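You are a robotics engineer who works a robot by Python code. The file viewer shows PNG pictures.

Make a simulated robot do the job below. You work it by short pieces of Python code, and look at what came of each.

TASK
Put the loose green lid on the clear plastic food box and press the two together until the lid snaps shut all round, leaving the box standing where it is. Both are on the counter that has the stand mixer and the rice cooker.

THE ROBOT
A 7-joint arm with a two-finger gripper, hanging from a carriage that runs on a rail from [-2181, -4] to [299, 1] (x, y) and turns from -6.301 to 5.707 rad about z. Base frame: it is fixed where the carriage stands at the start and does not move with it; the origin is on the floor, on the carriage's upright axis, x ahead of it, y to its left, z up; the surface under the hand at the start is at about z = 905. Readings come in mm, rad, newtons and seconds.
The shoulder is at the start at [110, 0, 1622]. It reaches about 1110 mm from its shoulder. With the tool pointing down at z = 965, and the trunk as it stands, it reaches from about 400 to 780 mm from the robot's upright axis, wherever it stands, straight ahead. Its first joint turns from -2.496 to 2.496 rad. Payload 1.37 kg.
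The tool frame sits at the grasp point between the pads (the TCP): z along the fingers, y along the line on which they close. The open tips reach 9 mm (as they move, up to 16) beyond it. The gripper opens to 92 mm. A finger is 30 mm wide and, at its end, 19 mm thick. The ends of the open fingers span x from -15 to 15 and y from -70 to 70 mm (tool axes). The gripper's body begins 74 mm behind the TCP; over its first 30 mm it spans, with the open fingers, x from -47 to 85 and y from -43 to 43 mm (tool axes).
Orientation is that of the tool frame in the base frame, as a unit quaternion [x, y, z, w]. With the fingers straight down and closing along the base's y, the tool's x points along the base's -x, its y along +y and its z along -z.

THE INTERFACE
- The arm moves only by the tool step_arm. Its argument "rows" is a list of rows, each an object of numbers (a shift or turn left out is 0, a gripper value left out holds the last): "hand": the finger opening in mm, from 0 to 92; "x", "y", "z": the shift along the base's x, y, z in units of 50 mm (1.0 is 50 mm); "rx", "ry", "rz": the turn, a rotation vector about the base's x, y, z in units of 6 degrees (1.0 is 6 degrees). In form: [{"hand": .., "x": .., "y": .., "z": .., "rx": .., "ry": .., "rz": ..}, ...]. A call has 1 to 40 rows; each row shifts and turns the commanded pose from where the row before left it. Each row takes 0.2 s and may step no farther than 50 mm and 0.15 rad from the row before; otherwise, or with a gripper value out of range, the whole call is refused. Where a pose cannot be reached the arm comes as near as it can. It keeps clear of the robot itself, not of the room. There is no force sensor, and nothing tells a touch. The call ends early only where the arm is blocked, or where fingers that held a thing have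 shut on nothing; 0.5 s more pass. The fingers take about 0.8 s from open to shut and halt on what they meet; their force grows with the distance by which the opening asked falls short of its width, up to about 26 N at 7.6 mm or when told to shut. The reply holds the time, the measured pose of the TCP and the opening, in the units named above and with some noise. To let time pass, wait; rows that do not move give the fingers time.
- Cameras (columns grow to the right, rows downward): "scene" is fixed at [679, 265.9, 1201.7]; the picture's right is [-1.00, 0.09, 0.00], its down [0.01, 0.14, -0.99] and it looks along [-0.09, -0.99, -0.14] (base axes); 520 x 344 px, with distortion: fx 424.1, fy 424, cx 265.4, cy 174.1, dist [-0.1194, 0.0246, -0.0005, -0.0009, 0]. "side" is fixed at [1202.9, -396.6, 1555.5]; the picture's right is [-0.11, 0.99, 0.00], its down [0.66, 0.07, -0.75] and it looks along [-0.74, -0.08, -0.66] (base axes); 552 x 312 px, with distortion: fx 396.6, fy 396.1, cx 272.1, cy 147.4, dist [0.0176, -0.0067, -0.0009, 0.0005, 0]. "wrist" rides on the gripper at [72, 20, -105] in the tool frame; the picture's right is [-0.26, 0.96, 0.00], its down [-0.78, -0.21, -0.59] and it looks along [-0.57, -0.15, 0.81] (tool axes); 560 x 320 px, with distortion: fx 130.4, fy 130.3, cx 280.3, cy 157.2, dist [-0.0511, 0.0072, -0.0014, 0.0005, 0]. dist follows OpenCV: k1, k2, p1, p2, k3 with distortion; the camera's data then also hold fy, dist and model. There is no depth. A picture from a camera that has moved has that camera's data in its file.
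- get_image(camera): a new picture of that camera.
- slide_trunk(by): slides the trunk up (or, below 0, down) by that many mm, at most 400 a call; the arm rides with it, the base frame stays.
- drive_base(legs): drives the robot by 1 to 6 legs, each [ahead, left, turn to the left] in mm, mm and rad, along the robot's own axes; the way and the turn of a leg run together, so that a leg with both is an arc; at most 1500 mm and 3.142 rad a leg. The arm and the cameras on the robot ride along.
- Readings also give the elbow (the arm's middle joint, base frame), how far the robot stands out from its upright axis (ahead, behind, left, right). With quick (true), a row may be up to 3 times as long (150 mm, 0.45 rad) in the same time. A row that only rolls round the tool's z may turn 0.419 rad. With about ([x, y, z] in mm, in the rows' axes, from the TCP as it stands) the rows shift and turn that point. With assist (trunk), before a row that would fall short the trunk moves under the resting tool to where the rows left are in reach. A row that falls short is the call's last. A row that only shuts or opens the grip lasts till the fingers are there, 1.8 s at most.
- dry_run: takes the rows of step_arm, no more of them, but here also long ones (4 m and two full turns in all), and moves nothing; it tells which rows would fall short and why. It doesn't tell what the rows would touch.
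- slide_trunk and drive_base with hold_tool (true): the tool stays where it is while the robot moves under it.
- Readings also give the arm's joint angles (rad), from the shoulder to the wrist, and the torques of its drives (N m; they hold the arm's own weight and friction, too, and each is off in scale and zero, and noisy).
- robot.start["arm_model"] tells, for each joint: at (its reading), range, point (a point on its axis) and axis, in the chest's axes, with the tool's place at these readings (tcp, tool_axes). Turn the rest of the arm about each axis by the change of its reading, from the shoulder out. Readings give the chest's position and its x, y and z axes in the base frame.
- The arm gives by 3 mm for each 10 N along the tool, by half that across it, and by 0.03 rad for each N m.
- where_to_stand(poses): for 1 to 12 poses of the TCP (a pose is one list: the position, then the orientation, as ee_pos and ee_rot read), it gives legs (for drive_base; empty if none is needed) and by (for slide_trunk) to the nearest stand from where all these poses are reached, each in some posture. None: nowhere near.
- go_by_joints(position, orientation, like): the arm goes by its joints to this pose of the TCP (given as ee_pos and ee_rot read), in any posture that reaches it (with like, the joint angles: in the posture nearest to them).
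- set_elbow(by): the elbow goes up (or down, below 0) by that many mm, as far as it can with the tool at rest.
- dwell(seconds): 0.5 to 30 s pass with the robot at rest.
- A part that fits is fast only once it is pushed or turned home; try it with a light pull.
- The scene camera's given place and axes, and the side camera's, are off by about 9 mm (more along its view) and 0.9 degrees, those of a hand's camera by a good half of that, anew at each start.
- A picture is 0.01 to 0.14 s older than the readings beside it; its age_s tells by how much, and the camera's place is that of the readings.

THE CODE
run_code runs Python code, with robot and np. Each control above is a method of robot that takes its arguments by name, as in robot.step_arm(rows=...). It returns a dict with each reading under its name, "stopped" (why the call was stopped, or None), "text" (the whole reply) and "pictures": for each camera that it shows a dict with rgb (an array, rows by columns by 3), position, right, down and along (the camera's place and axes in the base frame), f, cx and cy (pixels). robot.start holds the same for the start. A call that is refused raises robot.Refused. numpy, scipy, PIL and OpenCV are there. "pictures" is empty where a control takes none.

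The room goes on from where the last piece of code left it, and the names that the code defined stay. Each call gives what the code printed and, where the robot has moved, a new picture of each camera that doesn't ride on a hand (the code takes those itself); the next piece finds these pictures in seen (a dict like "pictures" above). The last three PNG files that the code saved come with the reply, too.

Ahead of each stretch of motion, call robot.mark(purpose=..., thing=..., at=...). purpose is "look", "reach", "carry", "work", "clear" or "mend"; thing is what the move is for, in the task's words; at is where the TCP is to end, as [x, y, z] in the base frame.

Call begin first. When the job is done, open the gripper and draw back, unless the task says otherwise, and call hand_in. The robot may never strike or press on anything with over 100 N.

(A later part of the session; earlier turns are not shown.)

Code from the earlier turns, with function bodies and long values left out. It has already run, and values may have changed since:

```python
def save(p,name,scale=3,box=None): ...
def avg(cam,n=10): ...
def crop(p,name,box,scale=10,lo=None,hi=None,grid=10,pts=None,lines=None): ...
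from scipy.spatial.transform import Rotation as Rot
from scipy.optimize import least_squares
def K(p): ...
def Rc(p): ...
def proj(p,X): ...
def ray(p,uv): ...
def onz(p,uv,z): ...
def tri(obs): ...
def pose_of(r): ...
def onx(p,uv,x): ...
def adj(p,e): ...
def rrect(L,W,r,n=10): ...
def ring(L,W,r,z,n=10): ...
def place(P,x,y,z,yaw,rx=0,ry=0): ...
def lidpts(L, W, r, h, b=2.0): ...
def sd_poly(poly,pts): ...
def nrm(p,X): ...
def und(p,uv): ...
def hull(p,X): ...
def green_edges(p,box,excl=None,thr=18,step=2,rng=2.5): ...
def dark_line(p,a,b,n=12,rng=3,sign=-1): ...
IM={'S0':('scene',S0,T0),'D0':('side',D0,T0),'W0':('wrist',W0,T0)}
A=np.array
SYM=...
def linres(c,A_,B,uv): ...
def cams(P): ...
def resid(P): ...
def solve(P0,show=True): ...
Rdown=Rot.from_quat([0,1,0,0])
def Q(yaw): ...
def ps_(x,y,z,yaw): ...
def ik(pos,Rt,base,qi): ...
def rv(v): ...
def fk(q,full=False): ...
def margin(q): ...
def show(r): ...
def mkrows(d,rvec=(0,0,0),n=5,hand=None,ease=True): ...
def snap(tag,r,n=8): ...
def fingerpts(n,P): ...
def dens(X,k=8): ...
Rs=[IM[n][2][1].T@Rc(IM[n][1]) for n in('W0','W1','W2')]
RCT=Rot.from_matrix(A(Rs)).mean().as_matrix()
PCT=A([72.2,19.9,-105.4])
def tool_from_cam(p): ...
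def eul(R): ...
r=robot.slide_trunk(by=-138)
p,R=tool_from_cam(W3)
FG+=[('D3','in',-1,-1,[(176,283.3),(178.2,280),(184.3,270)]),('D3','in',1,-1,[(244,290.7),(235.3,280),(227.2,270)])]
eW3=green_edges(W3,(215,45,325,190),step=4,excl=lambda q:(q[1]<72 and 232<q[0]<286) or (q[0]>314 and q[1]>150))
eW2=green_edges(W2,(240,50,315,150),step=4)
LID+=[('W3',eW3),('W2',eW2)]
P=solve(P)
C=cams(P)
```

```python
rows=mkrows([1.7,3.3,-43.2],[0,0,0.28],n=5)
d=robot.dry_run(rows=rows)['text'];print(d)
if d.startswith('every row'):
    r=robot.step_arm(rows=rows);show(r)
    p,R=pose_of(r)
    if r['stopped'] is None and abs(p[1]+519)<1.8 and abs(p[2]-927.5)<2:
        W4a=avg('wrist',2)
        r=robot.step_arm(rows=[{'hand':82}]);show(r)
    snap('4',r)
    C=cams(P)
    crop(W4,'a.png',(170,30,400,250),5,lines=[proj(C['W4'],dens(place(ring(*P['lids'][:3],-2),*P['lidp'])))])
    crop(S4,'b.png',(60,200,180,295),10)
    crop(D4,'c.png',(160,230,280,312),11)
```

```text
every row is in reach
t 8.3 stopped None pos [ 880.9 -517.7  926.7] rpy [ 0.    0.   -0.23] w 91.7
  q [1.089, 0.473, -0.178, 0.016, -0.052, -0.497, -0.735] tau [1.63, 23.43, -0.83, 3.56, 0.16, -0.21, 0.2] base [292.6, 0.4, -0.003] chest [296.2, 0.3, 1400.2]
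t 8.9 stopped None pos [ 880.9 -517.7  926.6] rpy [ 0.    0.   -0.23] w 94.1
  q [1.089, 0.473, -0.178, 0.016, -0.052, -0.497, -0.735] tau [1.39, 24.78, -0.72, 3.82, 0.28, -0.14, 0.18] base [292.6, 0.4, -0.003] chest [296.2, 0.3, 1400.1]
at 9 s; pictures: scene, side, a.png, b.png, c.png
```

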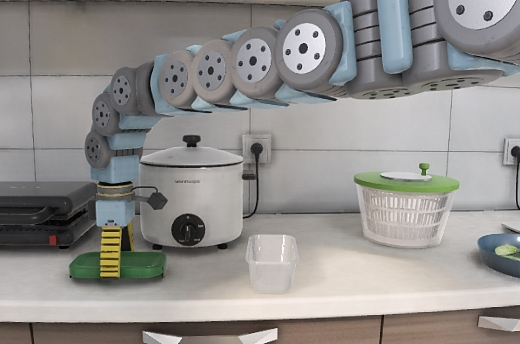

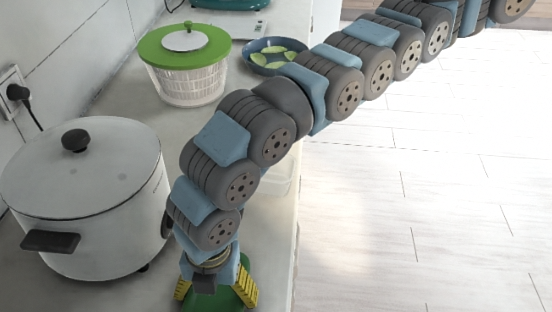

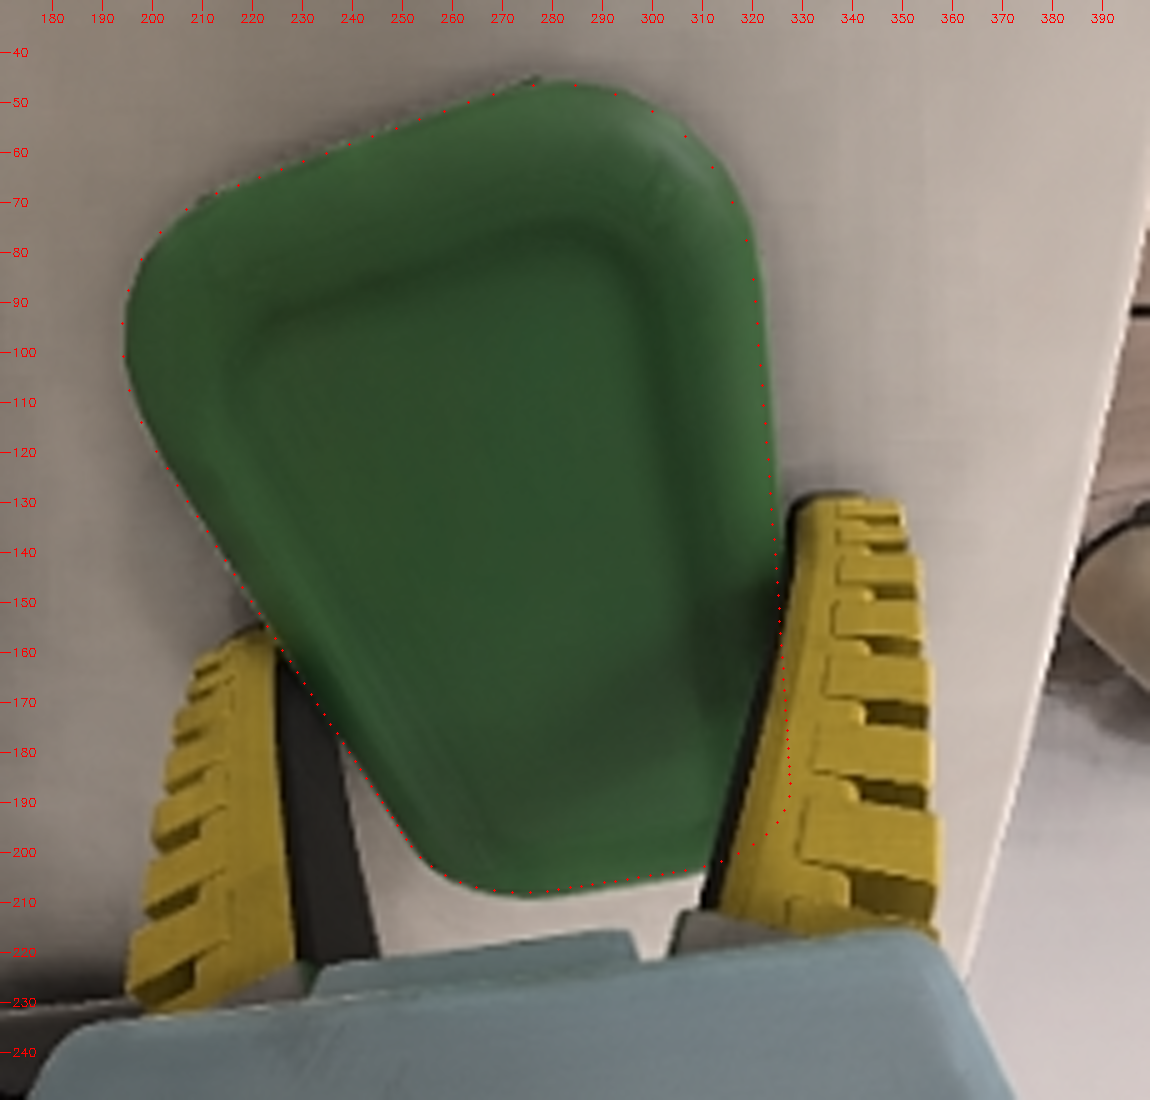

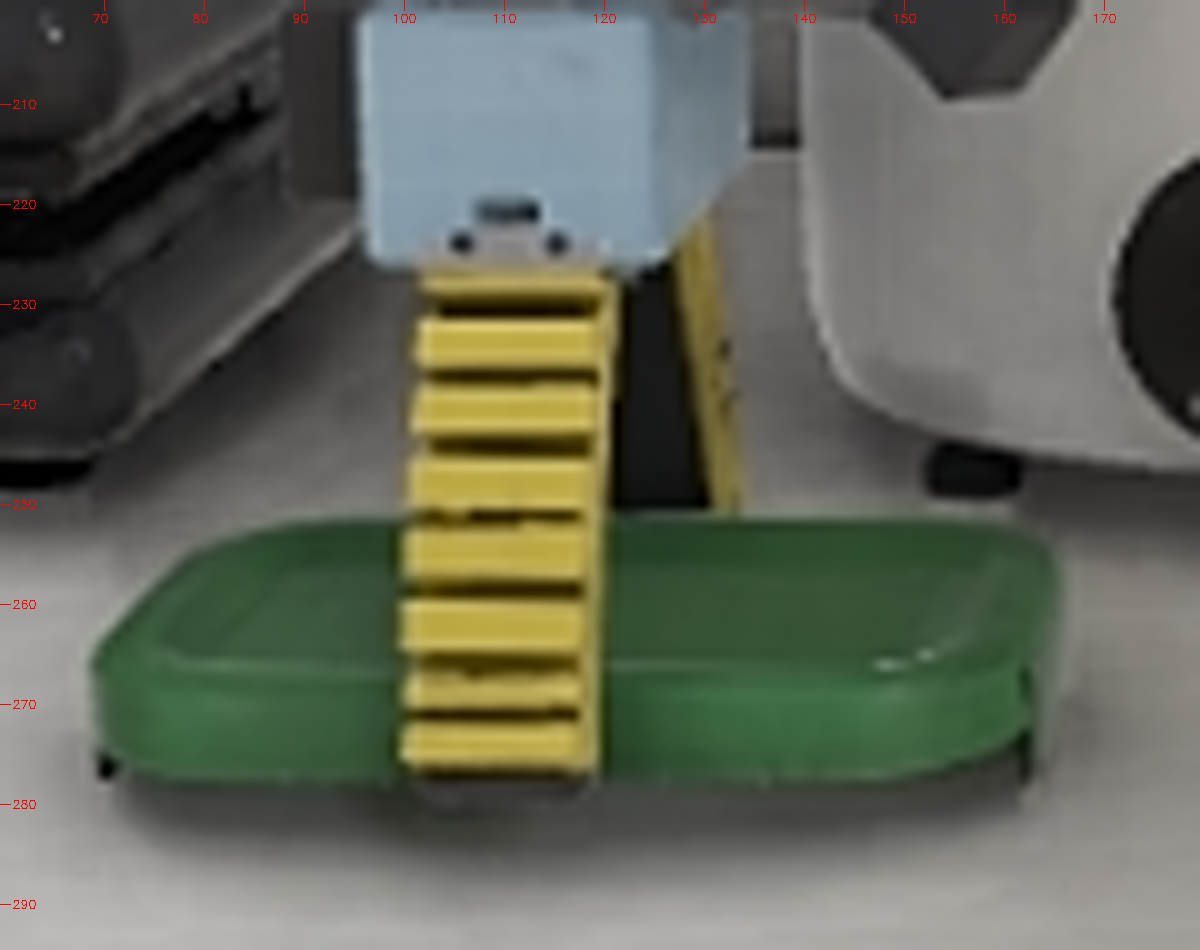

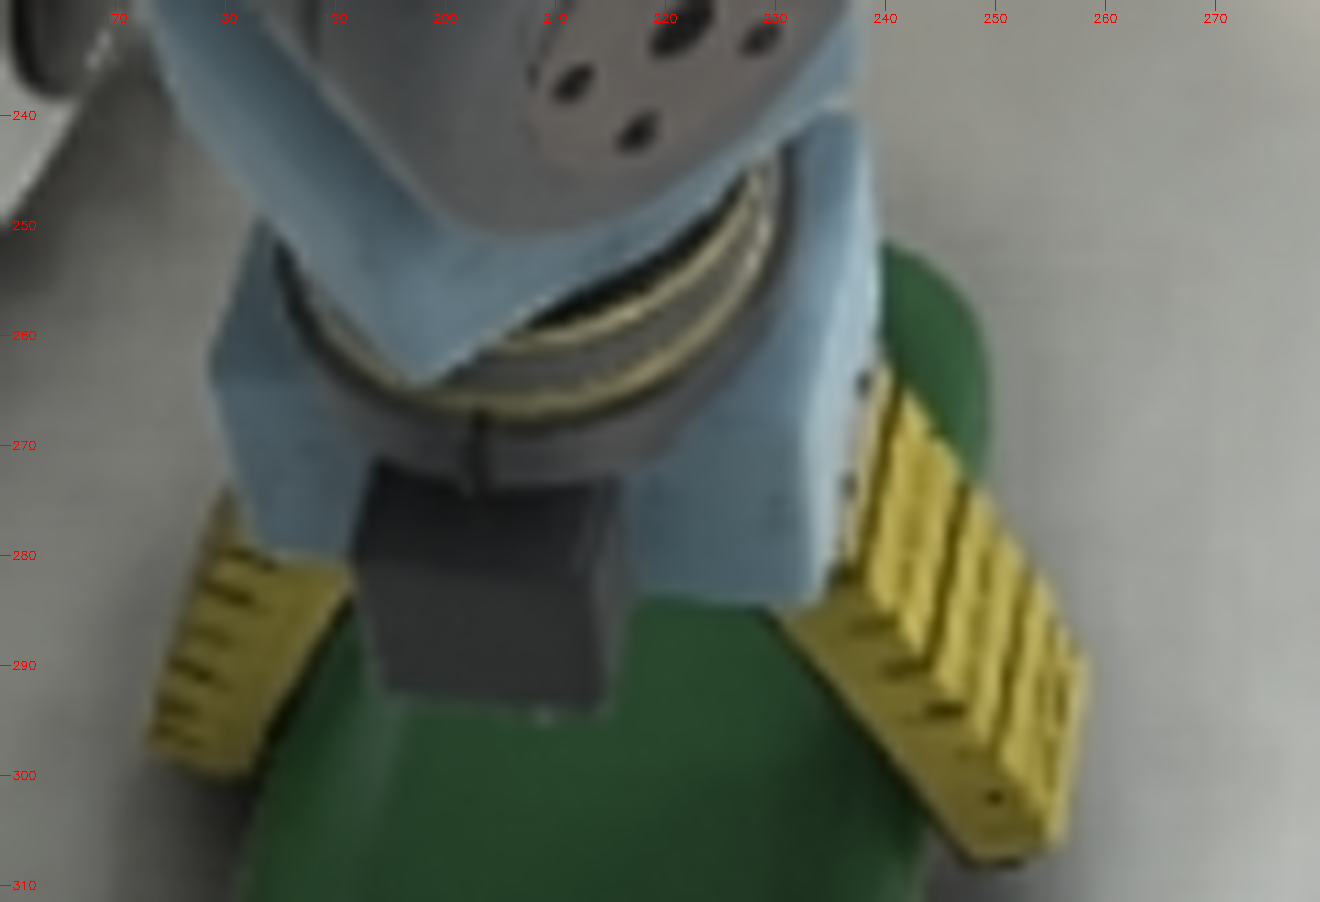

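```python
def fitlid(obs,x0,show_=True):
    C=cams(P);M=lidpts(*P['lids'])
    def f(x):
        X=place(M,*x)
        return np.concatenate([sd_poly(hull(C[n],X),und(C[n],e))/0.5 for n,e in obs])
    o=least_squares(f,A(x0,float),loss='cauchy',f_scale=1.5)
    sg=np.sqrt(np.diag(np.linalg.pinv(o.jac.T@o.jac)))
    if show_: print('lid x y z yaw roll pitch',o.x,'+-',sg,'med',np.median(abs(o.fun)))
    return o.x
eW4=green_edges(W4,(185,35,335,215),step=3,thr=14,excl=lambda q:(q[1]<73 and 205<q[0]<282) or (q[0]>308 and q[1]>128) or (q[0]<240 and q[1]>148))
eS4=green_edges(S4,(60,245,175,285),thr=14,excl=lambda q:q[1]>271.5 or 97<q[0]<136 or (q[0]>164 and q[1]>261))
eS4=np.vstack([eS4,A([(85,277.7),(95,277.7),(130,277.5),(145,277.3)])])
x=fitlid([('W4',eW4),('S4',eS4)],np.r_[P['lidp'],0,0])
x=fitlid([('W4',eW4)],np.r_[P['lidp'],0,0])
crop(W4,'a.png',(170,30,400,250),5,pts=eW4)
crop(W4a,'b.png',(170,30,400,250),5)
rows=mkrows([0,0,30],n=3)+mkrows([-60,32,60],[0,0,-96],n=10)
try: print(robot.dry_run(rows=rows)['text'])
except Exception as e: print(e)
```

```text
lid x y z yaw roll pitch [ 880.09 -518.    932.66    0.05    0.3    -0.13] +- [0.11 0.17 0.15 0.17 0.33 0.11] med 0.27269482411725837
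lid x y z yaw roll pitch [ 880.09 -518.17  932.92    0.03    0.84   -0.13] +- [0.11 0.24 0.21 0.18 0.57 0.13] med 0.22921844088940269
every row is in reach
at 9 s; pictures: scene, side, a.png, b.png
```

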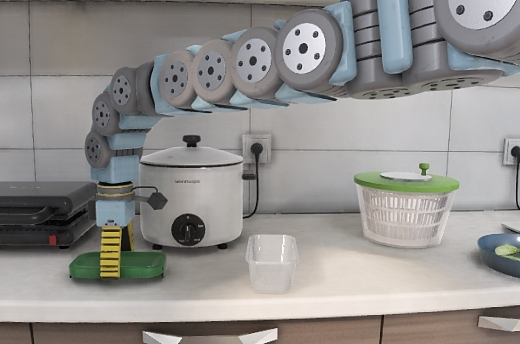

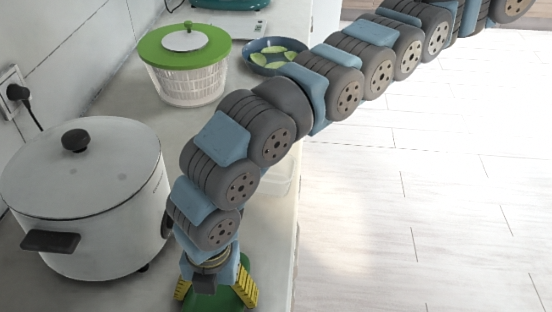

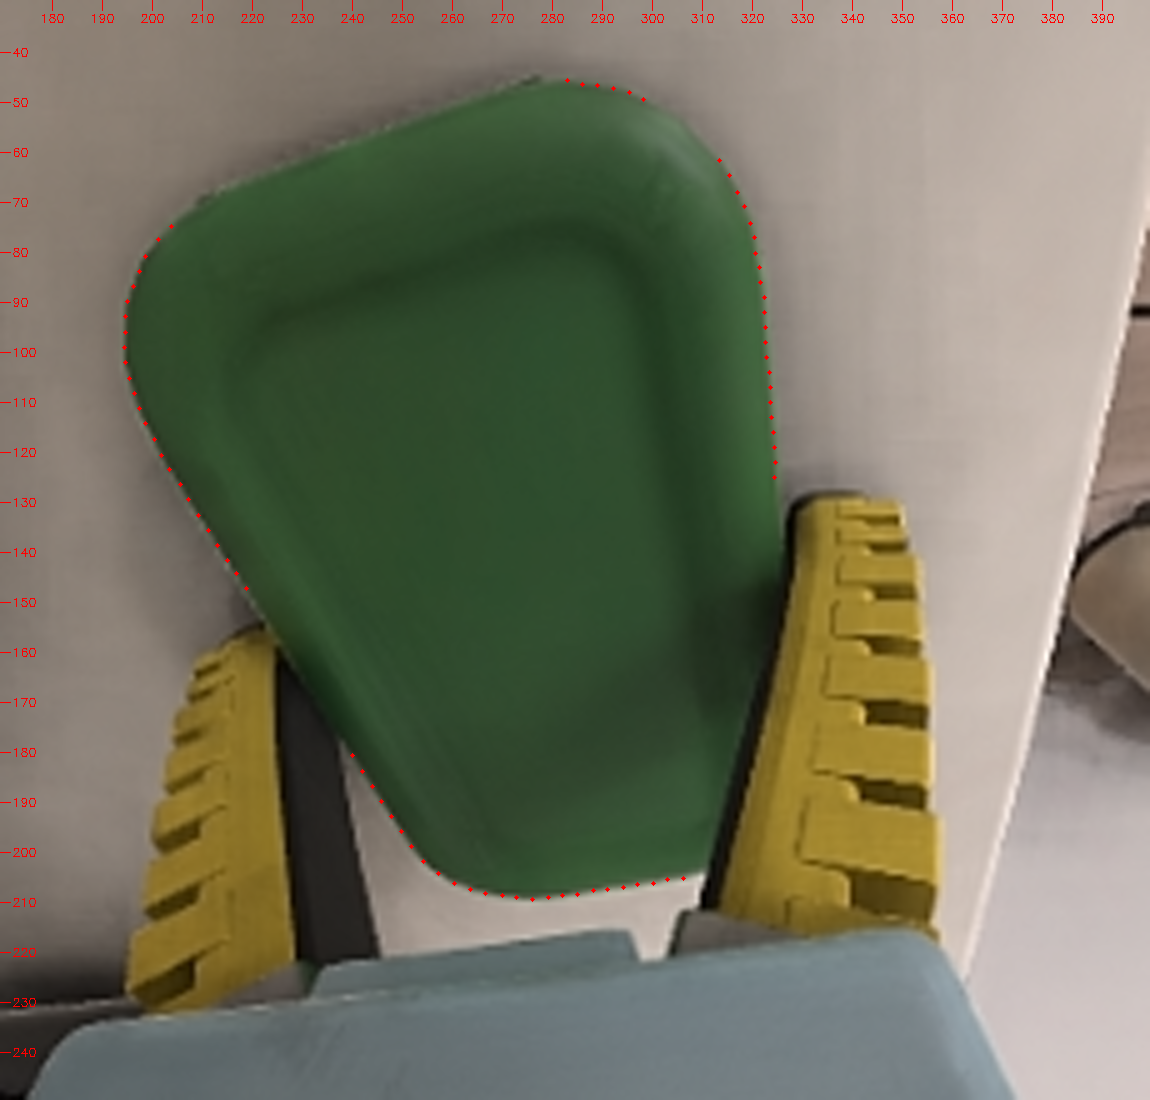

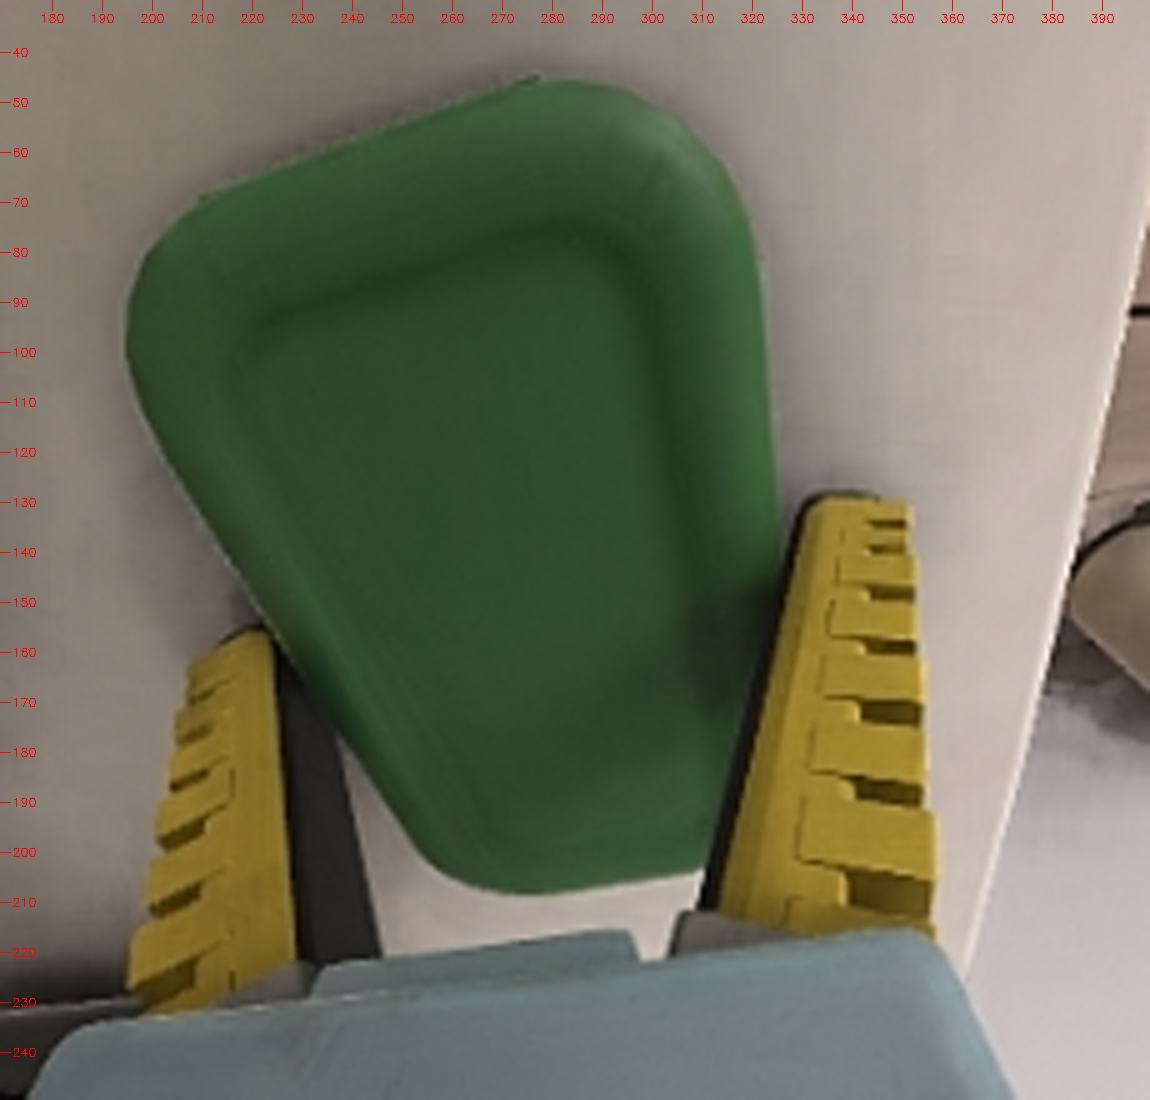

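```python
robot.mark(purpose='carry',thing='green lid',at=[598,-487,965])
r=robot.step_arm(rows=mkrows([0,3,25],n=3));show(r)
snap('5',r,4)
exW=lambda q:(q[1]<73 and 205<q[0]<282) or (q[0]>308 and q[1]>126) or (q[0]<240 and q[1]>148)
eW5=green_edges(W5,(175,25,345,220),step=3,thr=14,excl=exW)
x=fitlid([('W5',eW5)],np.r_[P['lidp'],0,0]+[0,3,25,0,0,0])
crop(W5,'a.png',(170,30,400,250),5,pts=eW5)
crop(S5,'b.png',(60,200,180,295),10)
```

```text
t 10.0 stopped None pos [ 880.8 -515.5  951.8] rpy [ 0.    0.   -0.23] w 94.1
  q [1.196, 0.476, -0.251, 0.03, -0.068, -0.522, -0.696] tau [1.26, 23.1, -0.46, 3.85, 0.38, -0.15, 0.12] base [292.6, 0.4, -0.003] chest [296.2, 0.3, 1400.1]
lid x y z yaw roll pitch [ 881.09 -516.34  958.17   -0.11    1.05    0.16] +- [0.1  0.23 0.21 0.17 0.56 0.12] med 0.21745813921412377
at 10 s; pictures: scene, side, a.png, b.png
```

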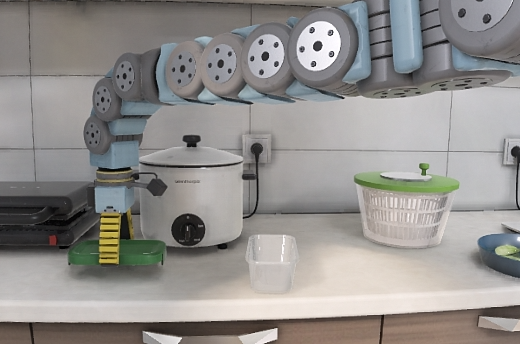

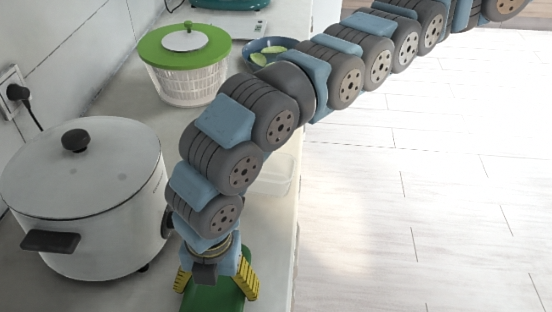

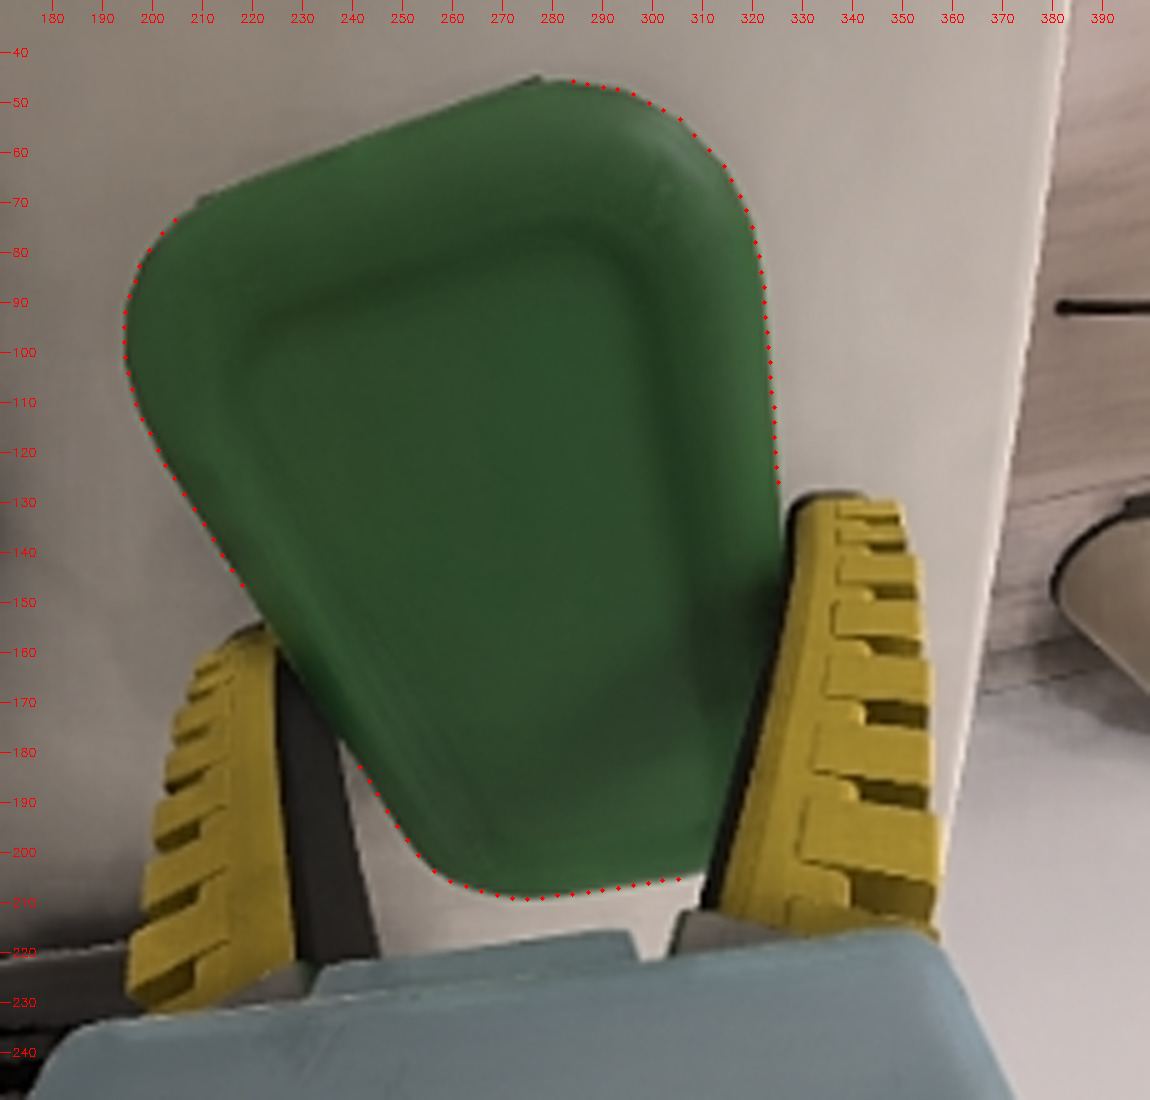

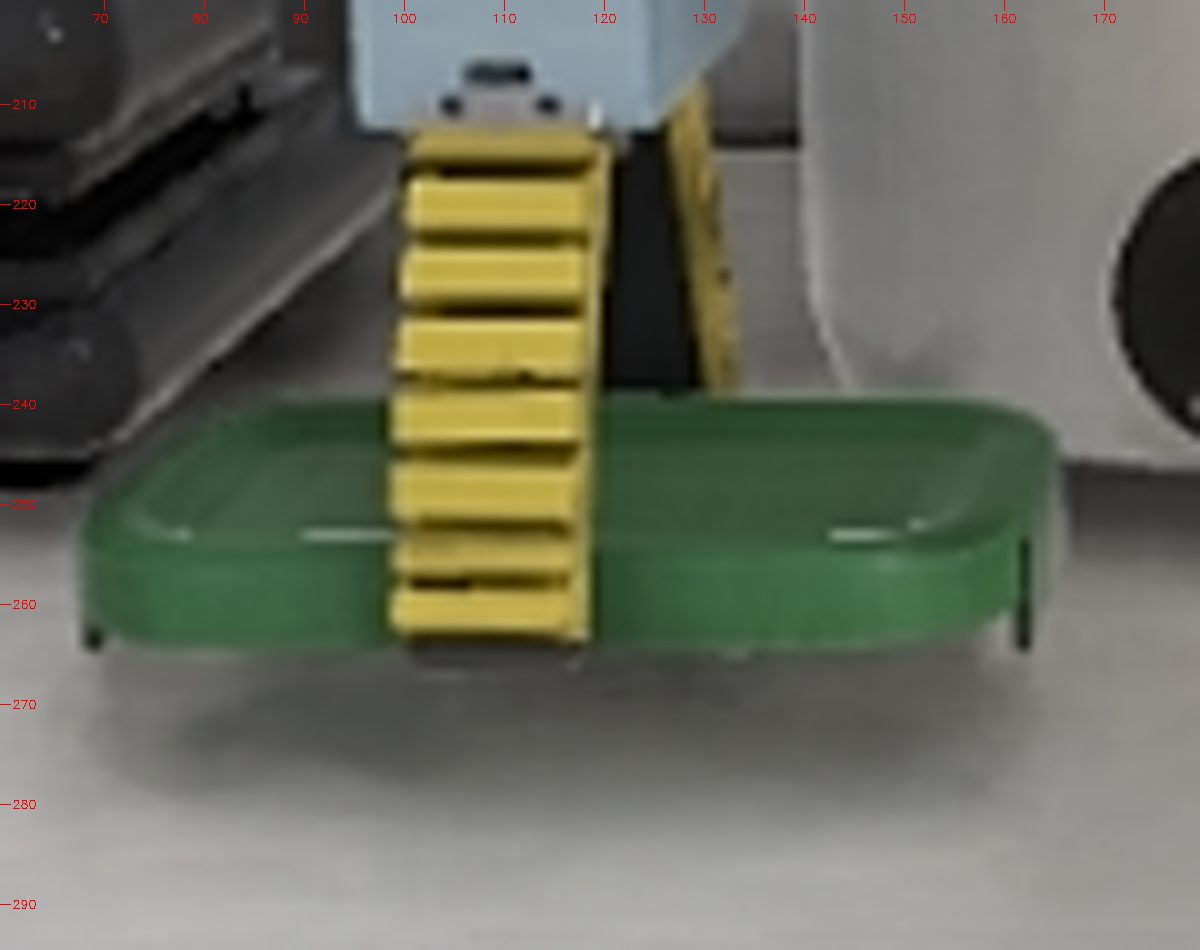

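```python
rows=mkrows([-32,28,56],[0,0,-96.1],n=10)
d=robot.dry_run(rows=rows)['text'];print(d)
assert d.startswith('every row')
r=robot.step_arm(rows=rows);show(r)
snap('6',r,2)
p,R=pose_of(r)
e6=green_edges(W6,(175,25,345,220),step=3,thr=14,excl=exW)
x=fitlid([('W6',e6)],[p[0],p[1],p[2]+6,-96.2,0,0])
assert r['stopped'] is None and r['gripper_width']>90 and abs(x[2]-p[2]-6)<3
r=robot.drive_base(legs=[[float(598.1-p[0]),0,0]]);show(r)
snap('7',r,12)
p,R=tool_from_cam(W7);print(p,eul(R))
crop(W7,'a.png',(170,30,400,250),5)
crop(S7,'b.png',(220,185,325,300),9)
crop(D7,'c.png',(200,100,315,208),10)
```

```text
every row is in reach
Traceback (most recent call last):
  File "code25", line 5, in <module>
    r=robot.step_arm(rows=rows);show(r)
Refused: row 3 steps farther than a row can; nothing moved
at 10 s; pictures: scene, side
```

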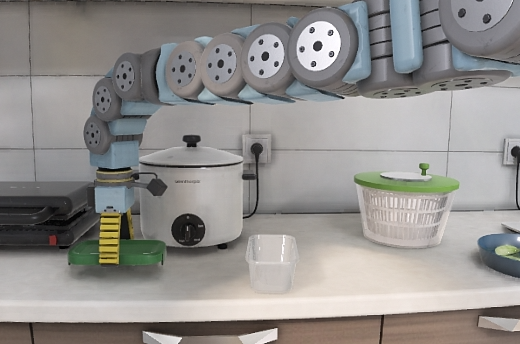

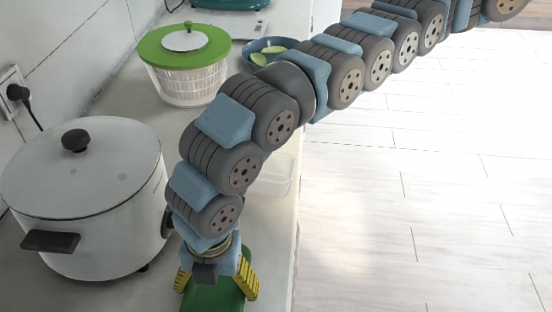

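```python
rows=mkrows([-32,28,56],[0,0,-96.1],n=15)
print(max(abs(q['rz']) for q in rows)*6*np.pi/180)
r=robot.step_arm(rows=rows);show(r)
snap('6',r,2)
p,R=pose_of(r)
e6=green_edges(W6,(175,25,345,220),step=3,thr=14,excl=exW)
x=fitlid([('W6',e6)],[p[0],p[1],p[2]+6,-96.2,0,0])
assert r['stopped'] is None and r['gripper_width']>90 and abs(x[2]-p[2]-6)<3
r=robot.drive_base(legs=[[float(598.1-p[0]),0,0]]);show(r)
snap('7',r,12)
p,R=tool_from_cam(W7);print(p,eul(R))
crop(W7,'a.png',(170,30,400,250),5)
crop(S7,'b.png',(220,185,325,300),9)
crop(D7,'c.png',(200,100,315,208),10)
```

```text
0.14521356573121974
t 13.4 stopped None pos [ 847.8 -487.9 1007.2] rpy [  0.15   0.17 -95.84] w 94.1
  q [1.614, 0.48, -0.525, 0.052, -0.11, -0.571, 1.087] tau [0.8, 16.02, -1.47, 4.15, 0.4, -0.18, 0.13] base [292.6, 0.4, -0.003] chest [296.1, 0.3, 1400.0]
lid x y z yaw roll pitch [ 846.4  -486.88 1014.32  -95.63    2.17    0.51] +- [0.25 0.11 0.23 0.19 0.66 0.16] med 0.3181377035851499
t 15.3 stopped None pos [ 600.8 -490.3 1007.3] rpy [  0.15   0.17 -95.91] w 94.1
  q [1.614, 0.482, -0.525, 0.052, -0.11, -0.571, 1.086] tau [1.55, 16.09, -1.61, 3.92, 0.25, -0.14, 0.15] base [49.9, -0.5, -0.008] chest [50.3, -0.7, 1398.5]
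[ 599.73 -490.   1007.77] [  0.14   0.06 -96.09]
at 15 s; pictures: scene, side, a.png, b.png, c.png
```

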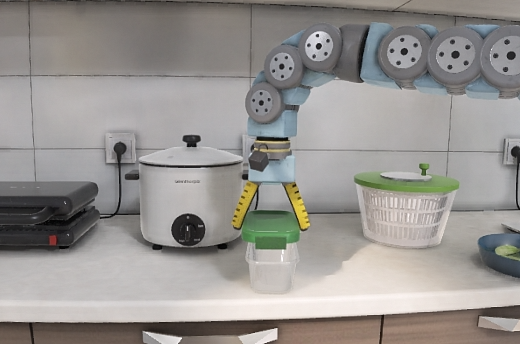

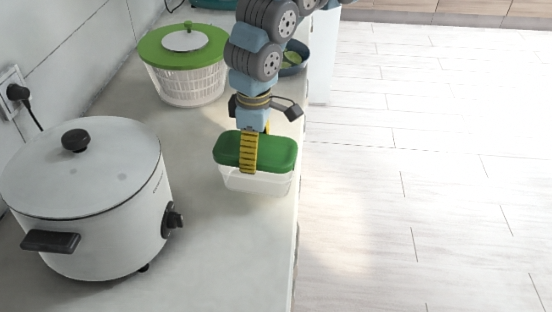

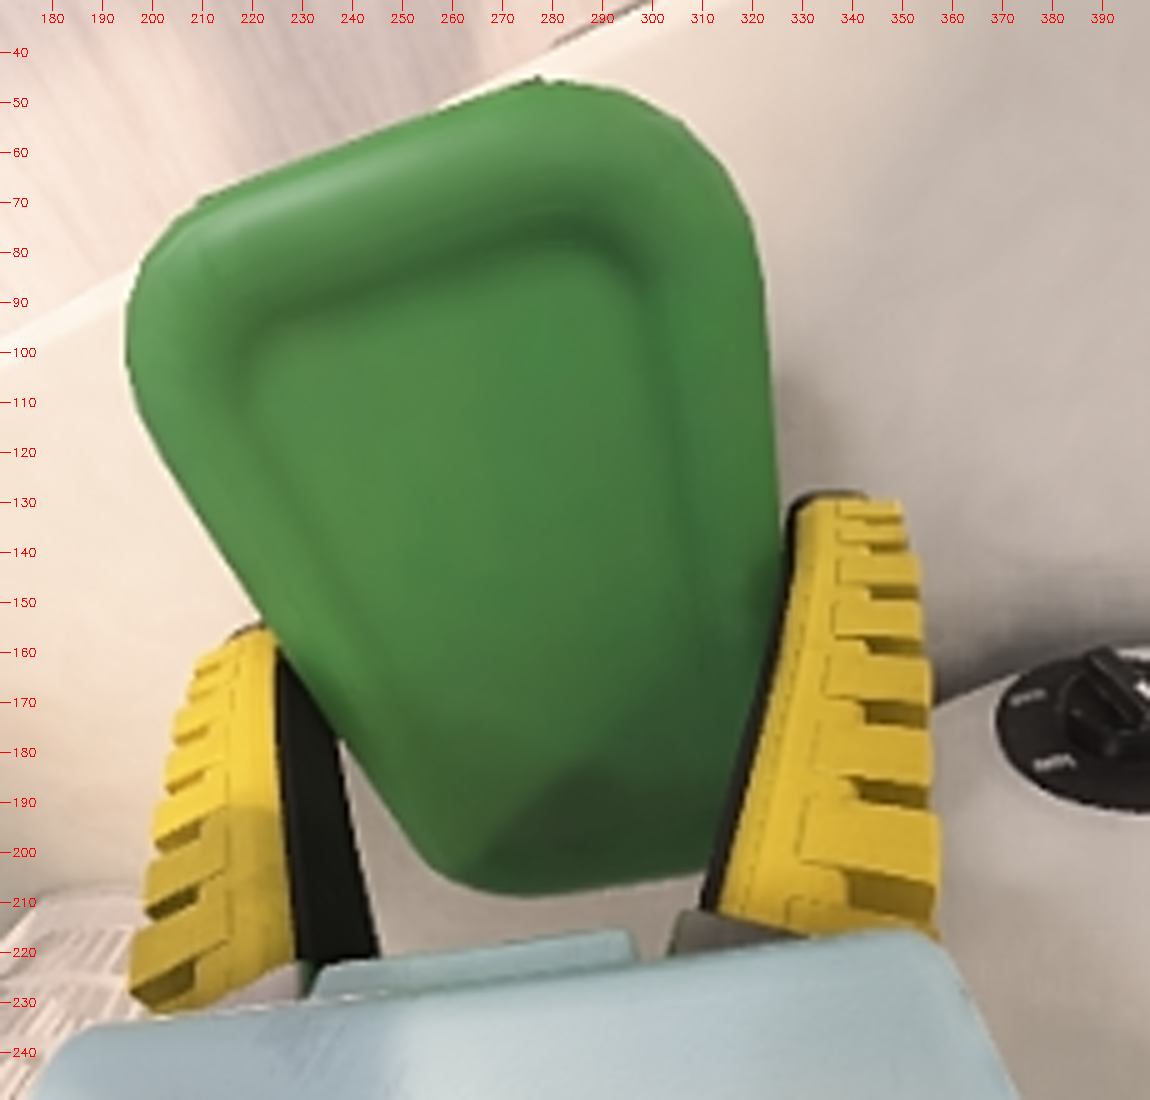

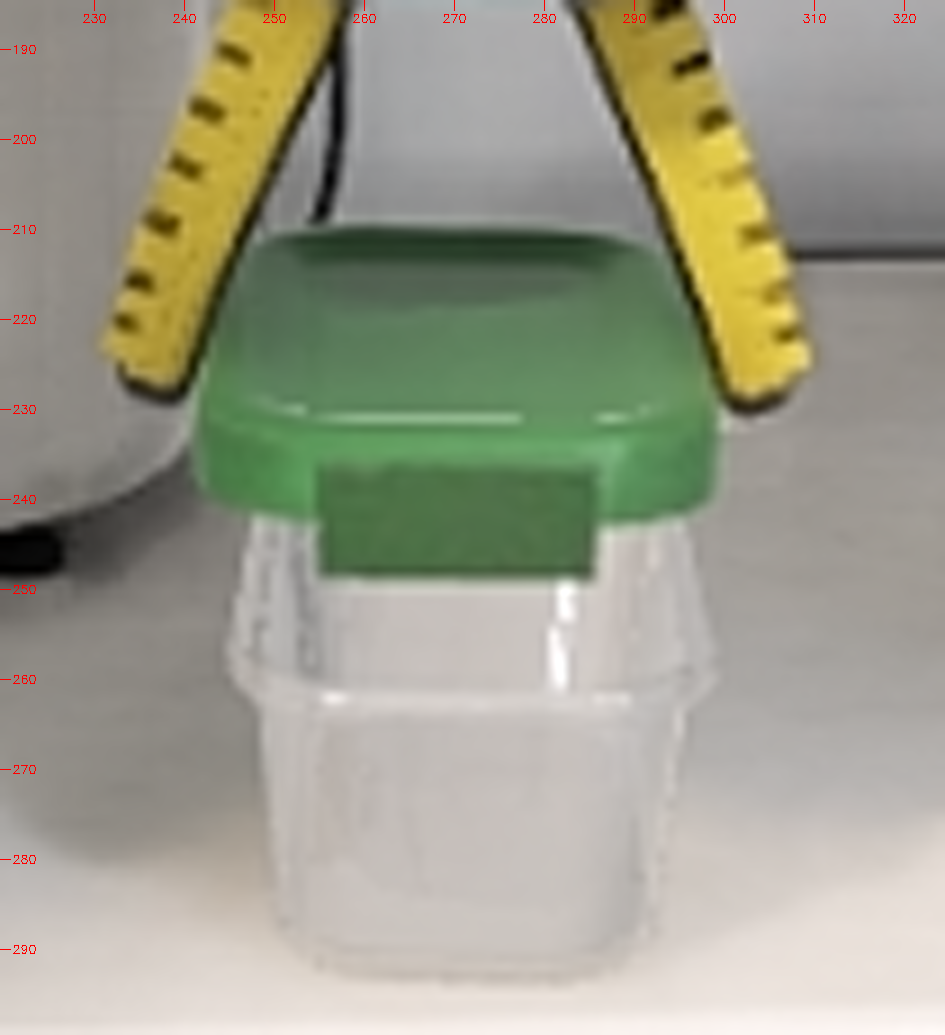

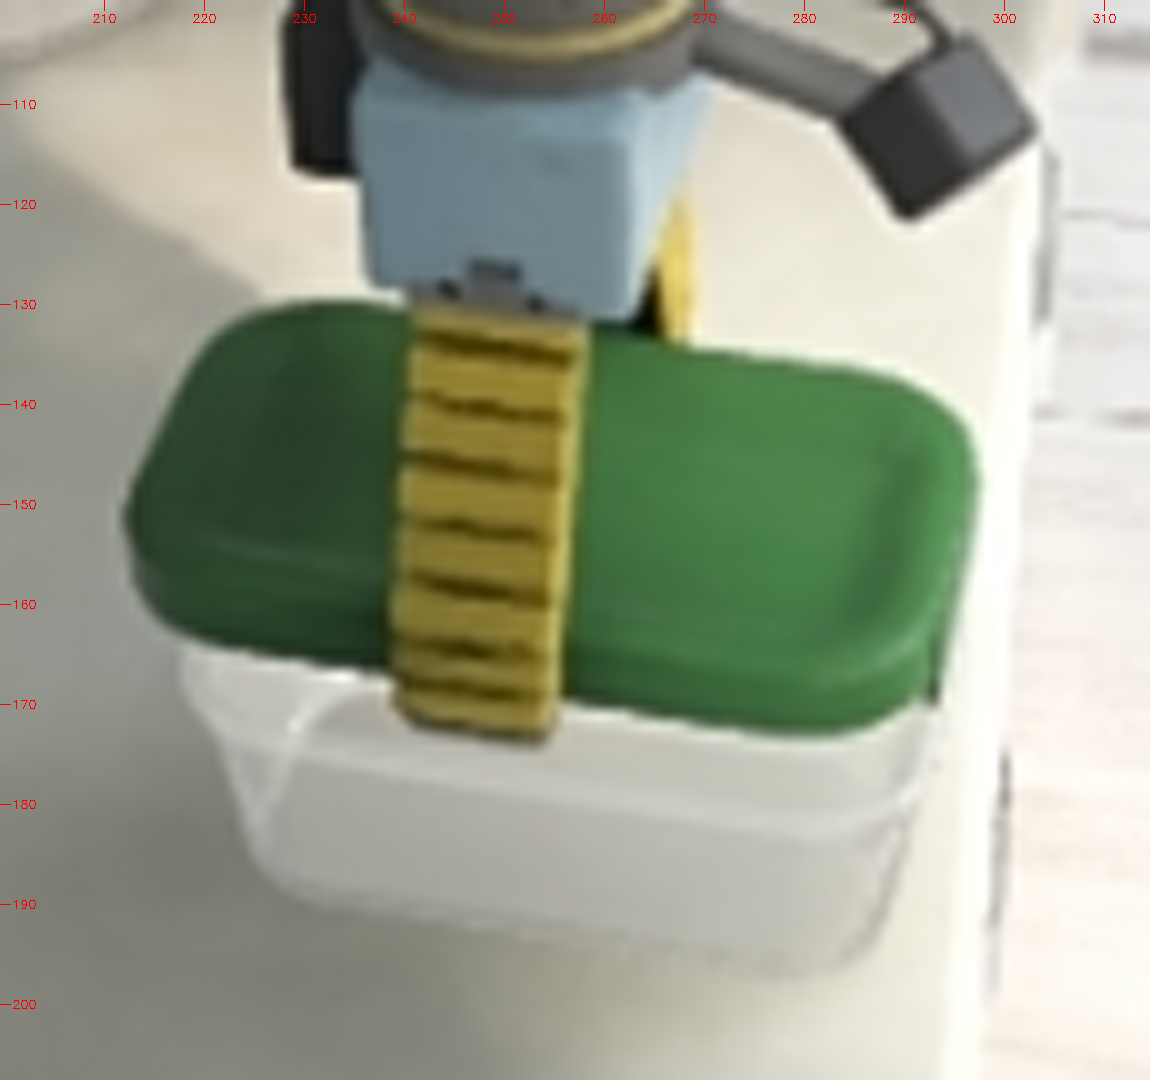

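```python
eW7=green_edges(W7,(175,25,345,220),step=3,thr=14,excl=exW)
eS7=green_edges(S7,(235,205,305,255),step=2,thr=10,excl=lambda q:(212<q[1]<231) or (q[1]>240 and 253<q[0]<288))
eD7=green_edges(D7,(205,125,305,180),step=2,thr=14,excl=lambda q:(236<q[0]<271 and q[1]<145) or (236<q[0]<258) or (q[0]>290 and q[1]>150))
x0=[600,-490,1013,-96,0,0]
xa=fitlid([('W7',eW7)],x0);xb=fitlid([('S7',eS7),('D7',eD7)],x0);xc=fitlid([('W7',eW7),('S7',eS7),('D7',eD7)],x0)
C=cams(P)
def ov(n,x): return [proj(C[n],dens(place(ring(*P['boxs'],0),*P['boxp']))),proj(C[n],dens(place(ring(*P['lids'][:3],-P['lids'][3]),*x))),proj(C[n],dens(place(ring(*P['bots'],22,907-P['boxp'][2]),*P['boxp'])))]
crop(S7,'a.png',(230,200,315,300),11,100,240,pts=eS7,lines=ov('S7',xb))
crop(D7,'b.png',(205,120,305,205),12,100,250,pts=eD7,lines=ov('D7',xb))
crop(S7,'c.png',(235,235,308,300),16,150,230)
```

```text
lid x y z yaw roll pitch [ 599.34 -489.95 1014.11  -95.94    0.99    0.41] +- [0.22 0.11 0.2  0.17 0.52 0.12] med 0.20248445189861758
lid x y z yaw roll pitch [ 601.28 -490.01 1013.43  -96.17    0.39    0.21] +- [0.29 0.29 0.2  0.3  0.26 0.13] med 0.2394435792813202
lid x y z yaw roll pitch [ 600.   -489.98 1013.43  -95.77   -0.63    0.25] +- [0.13 0.1  0.11 0.15 0.24 0.1 ] med 0.5235861963038843
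at 15 s; pictures: a.png, b.png, c.png
```

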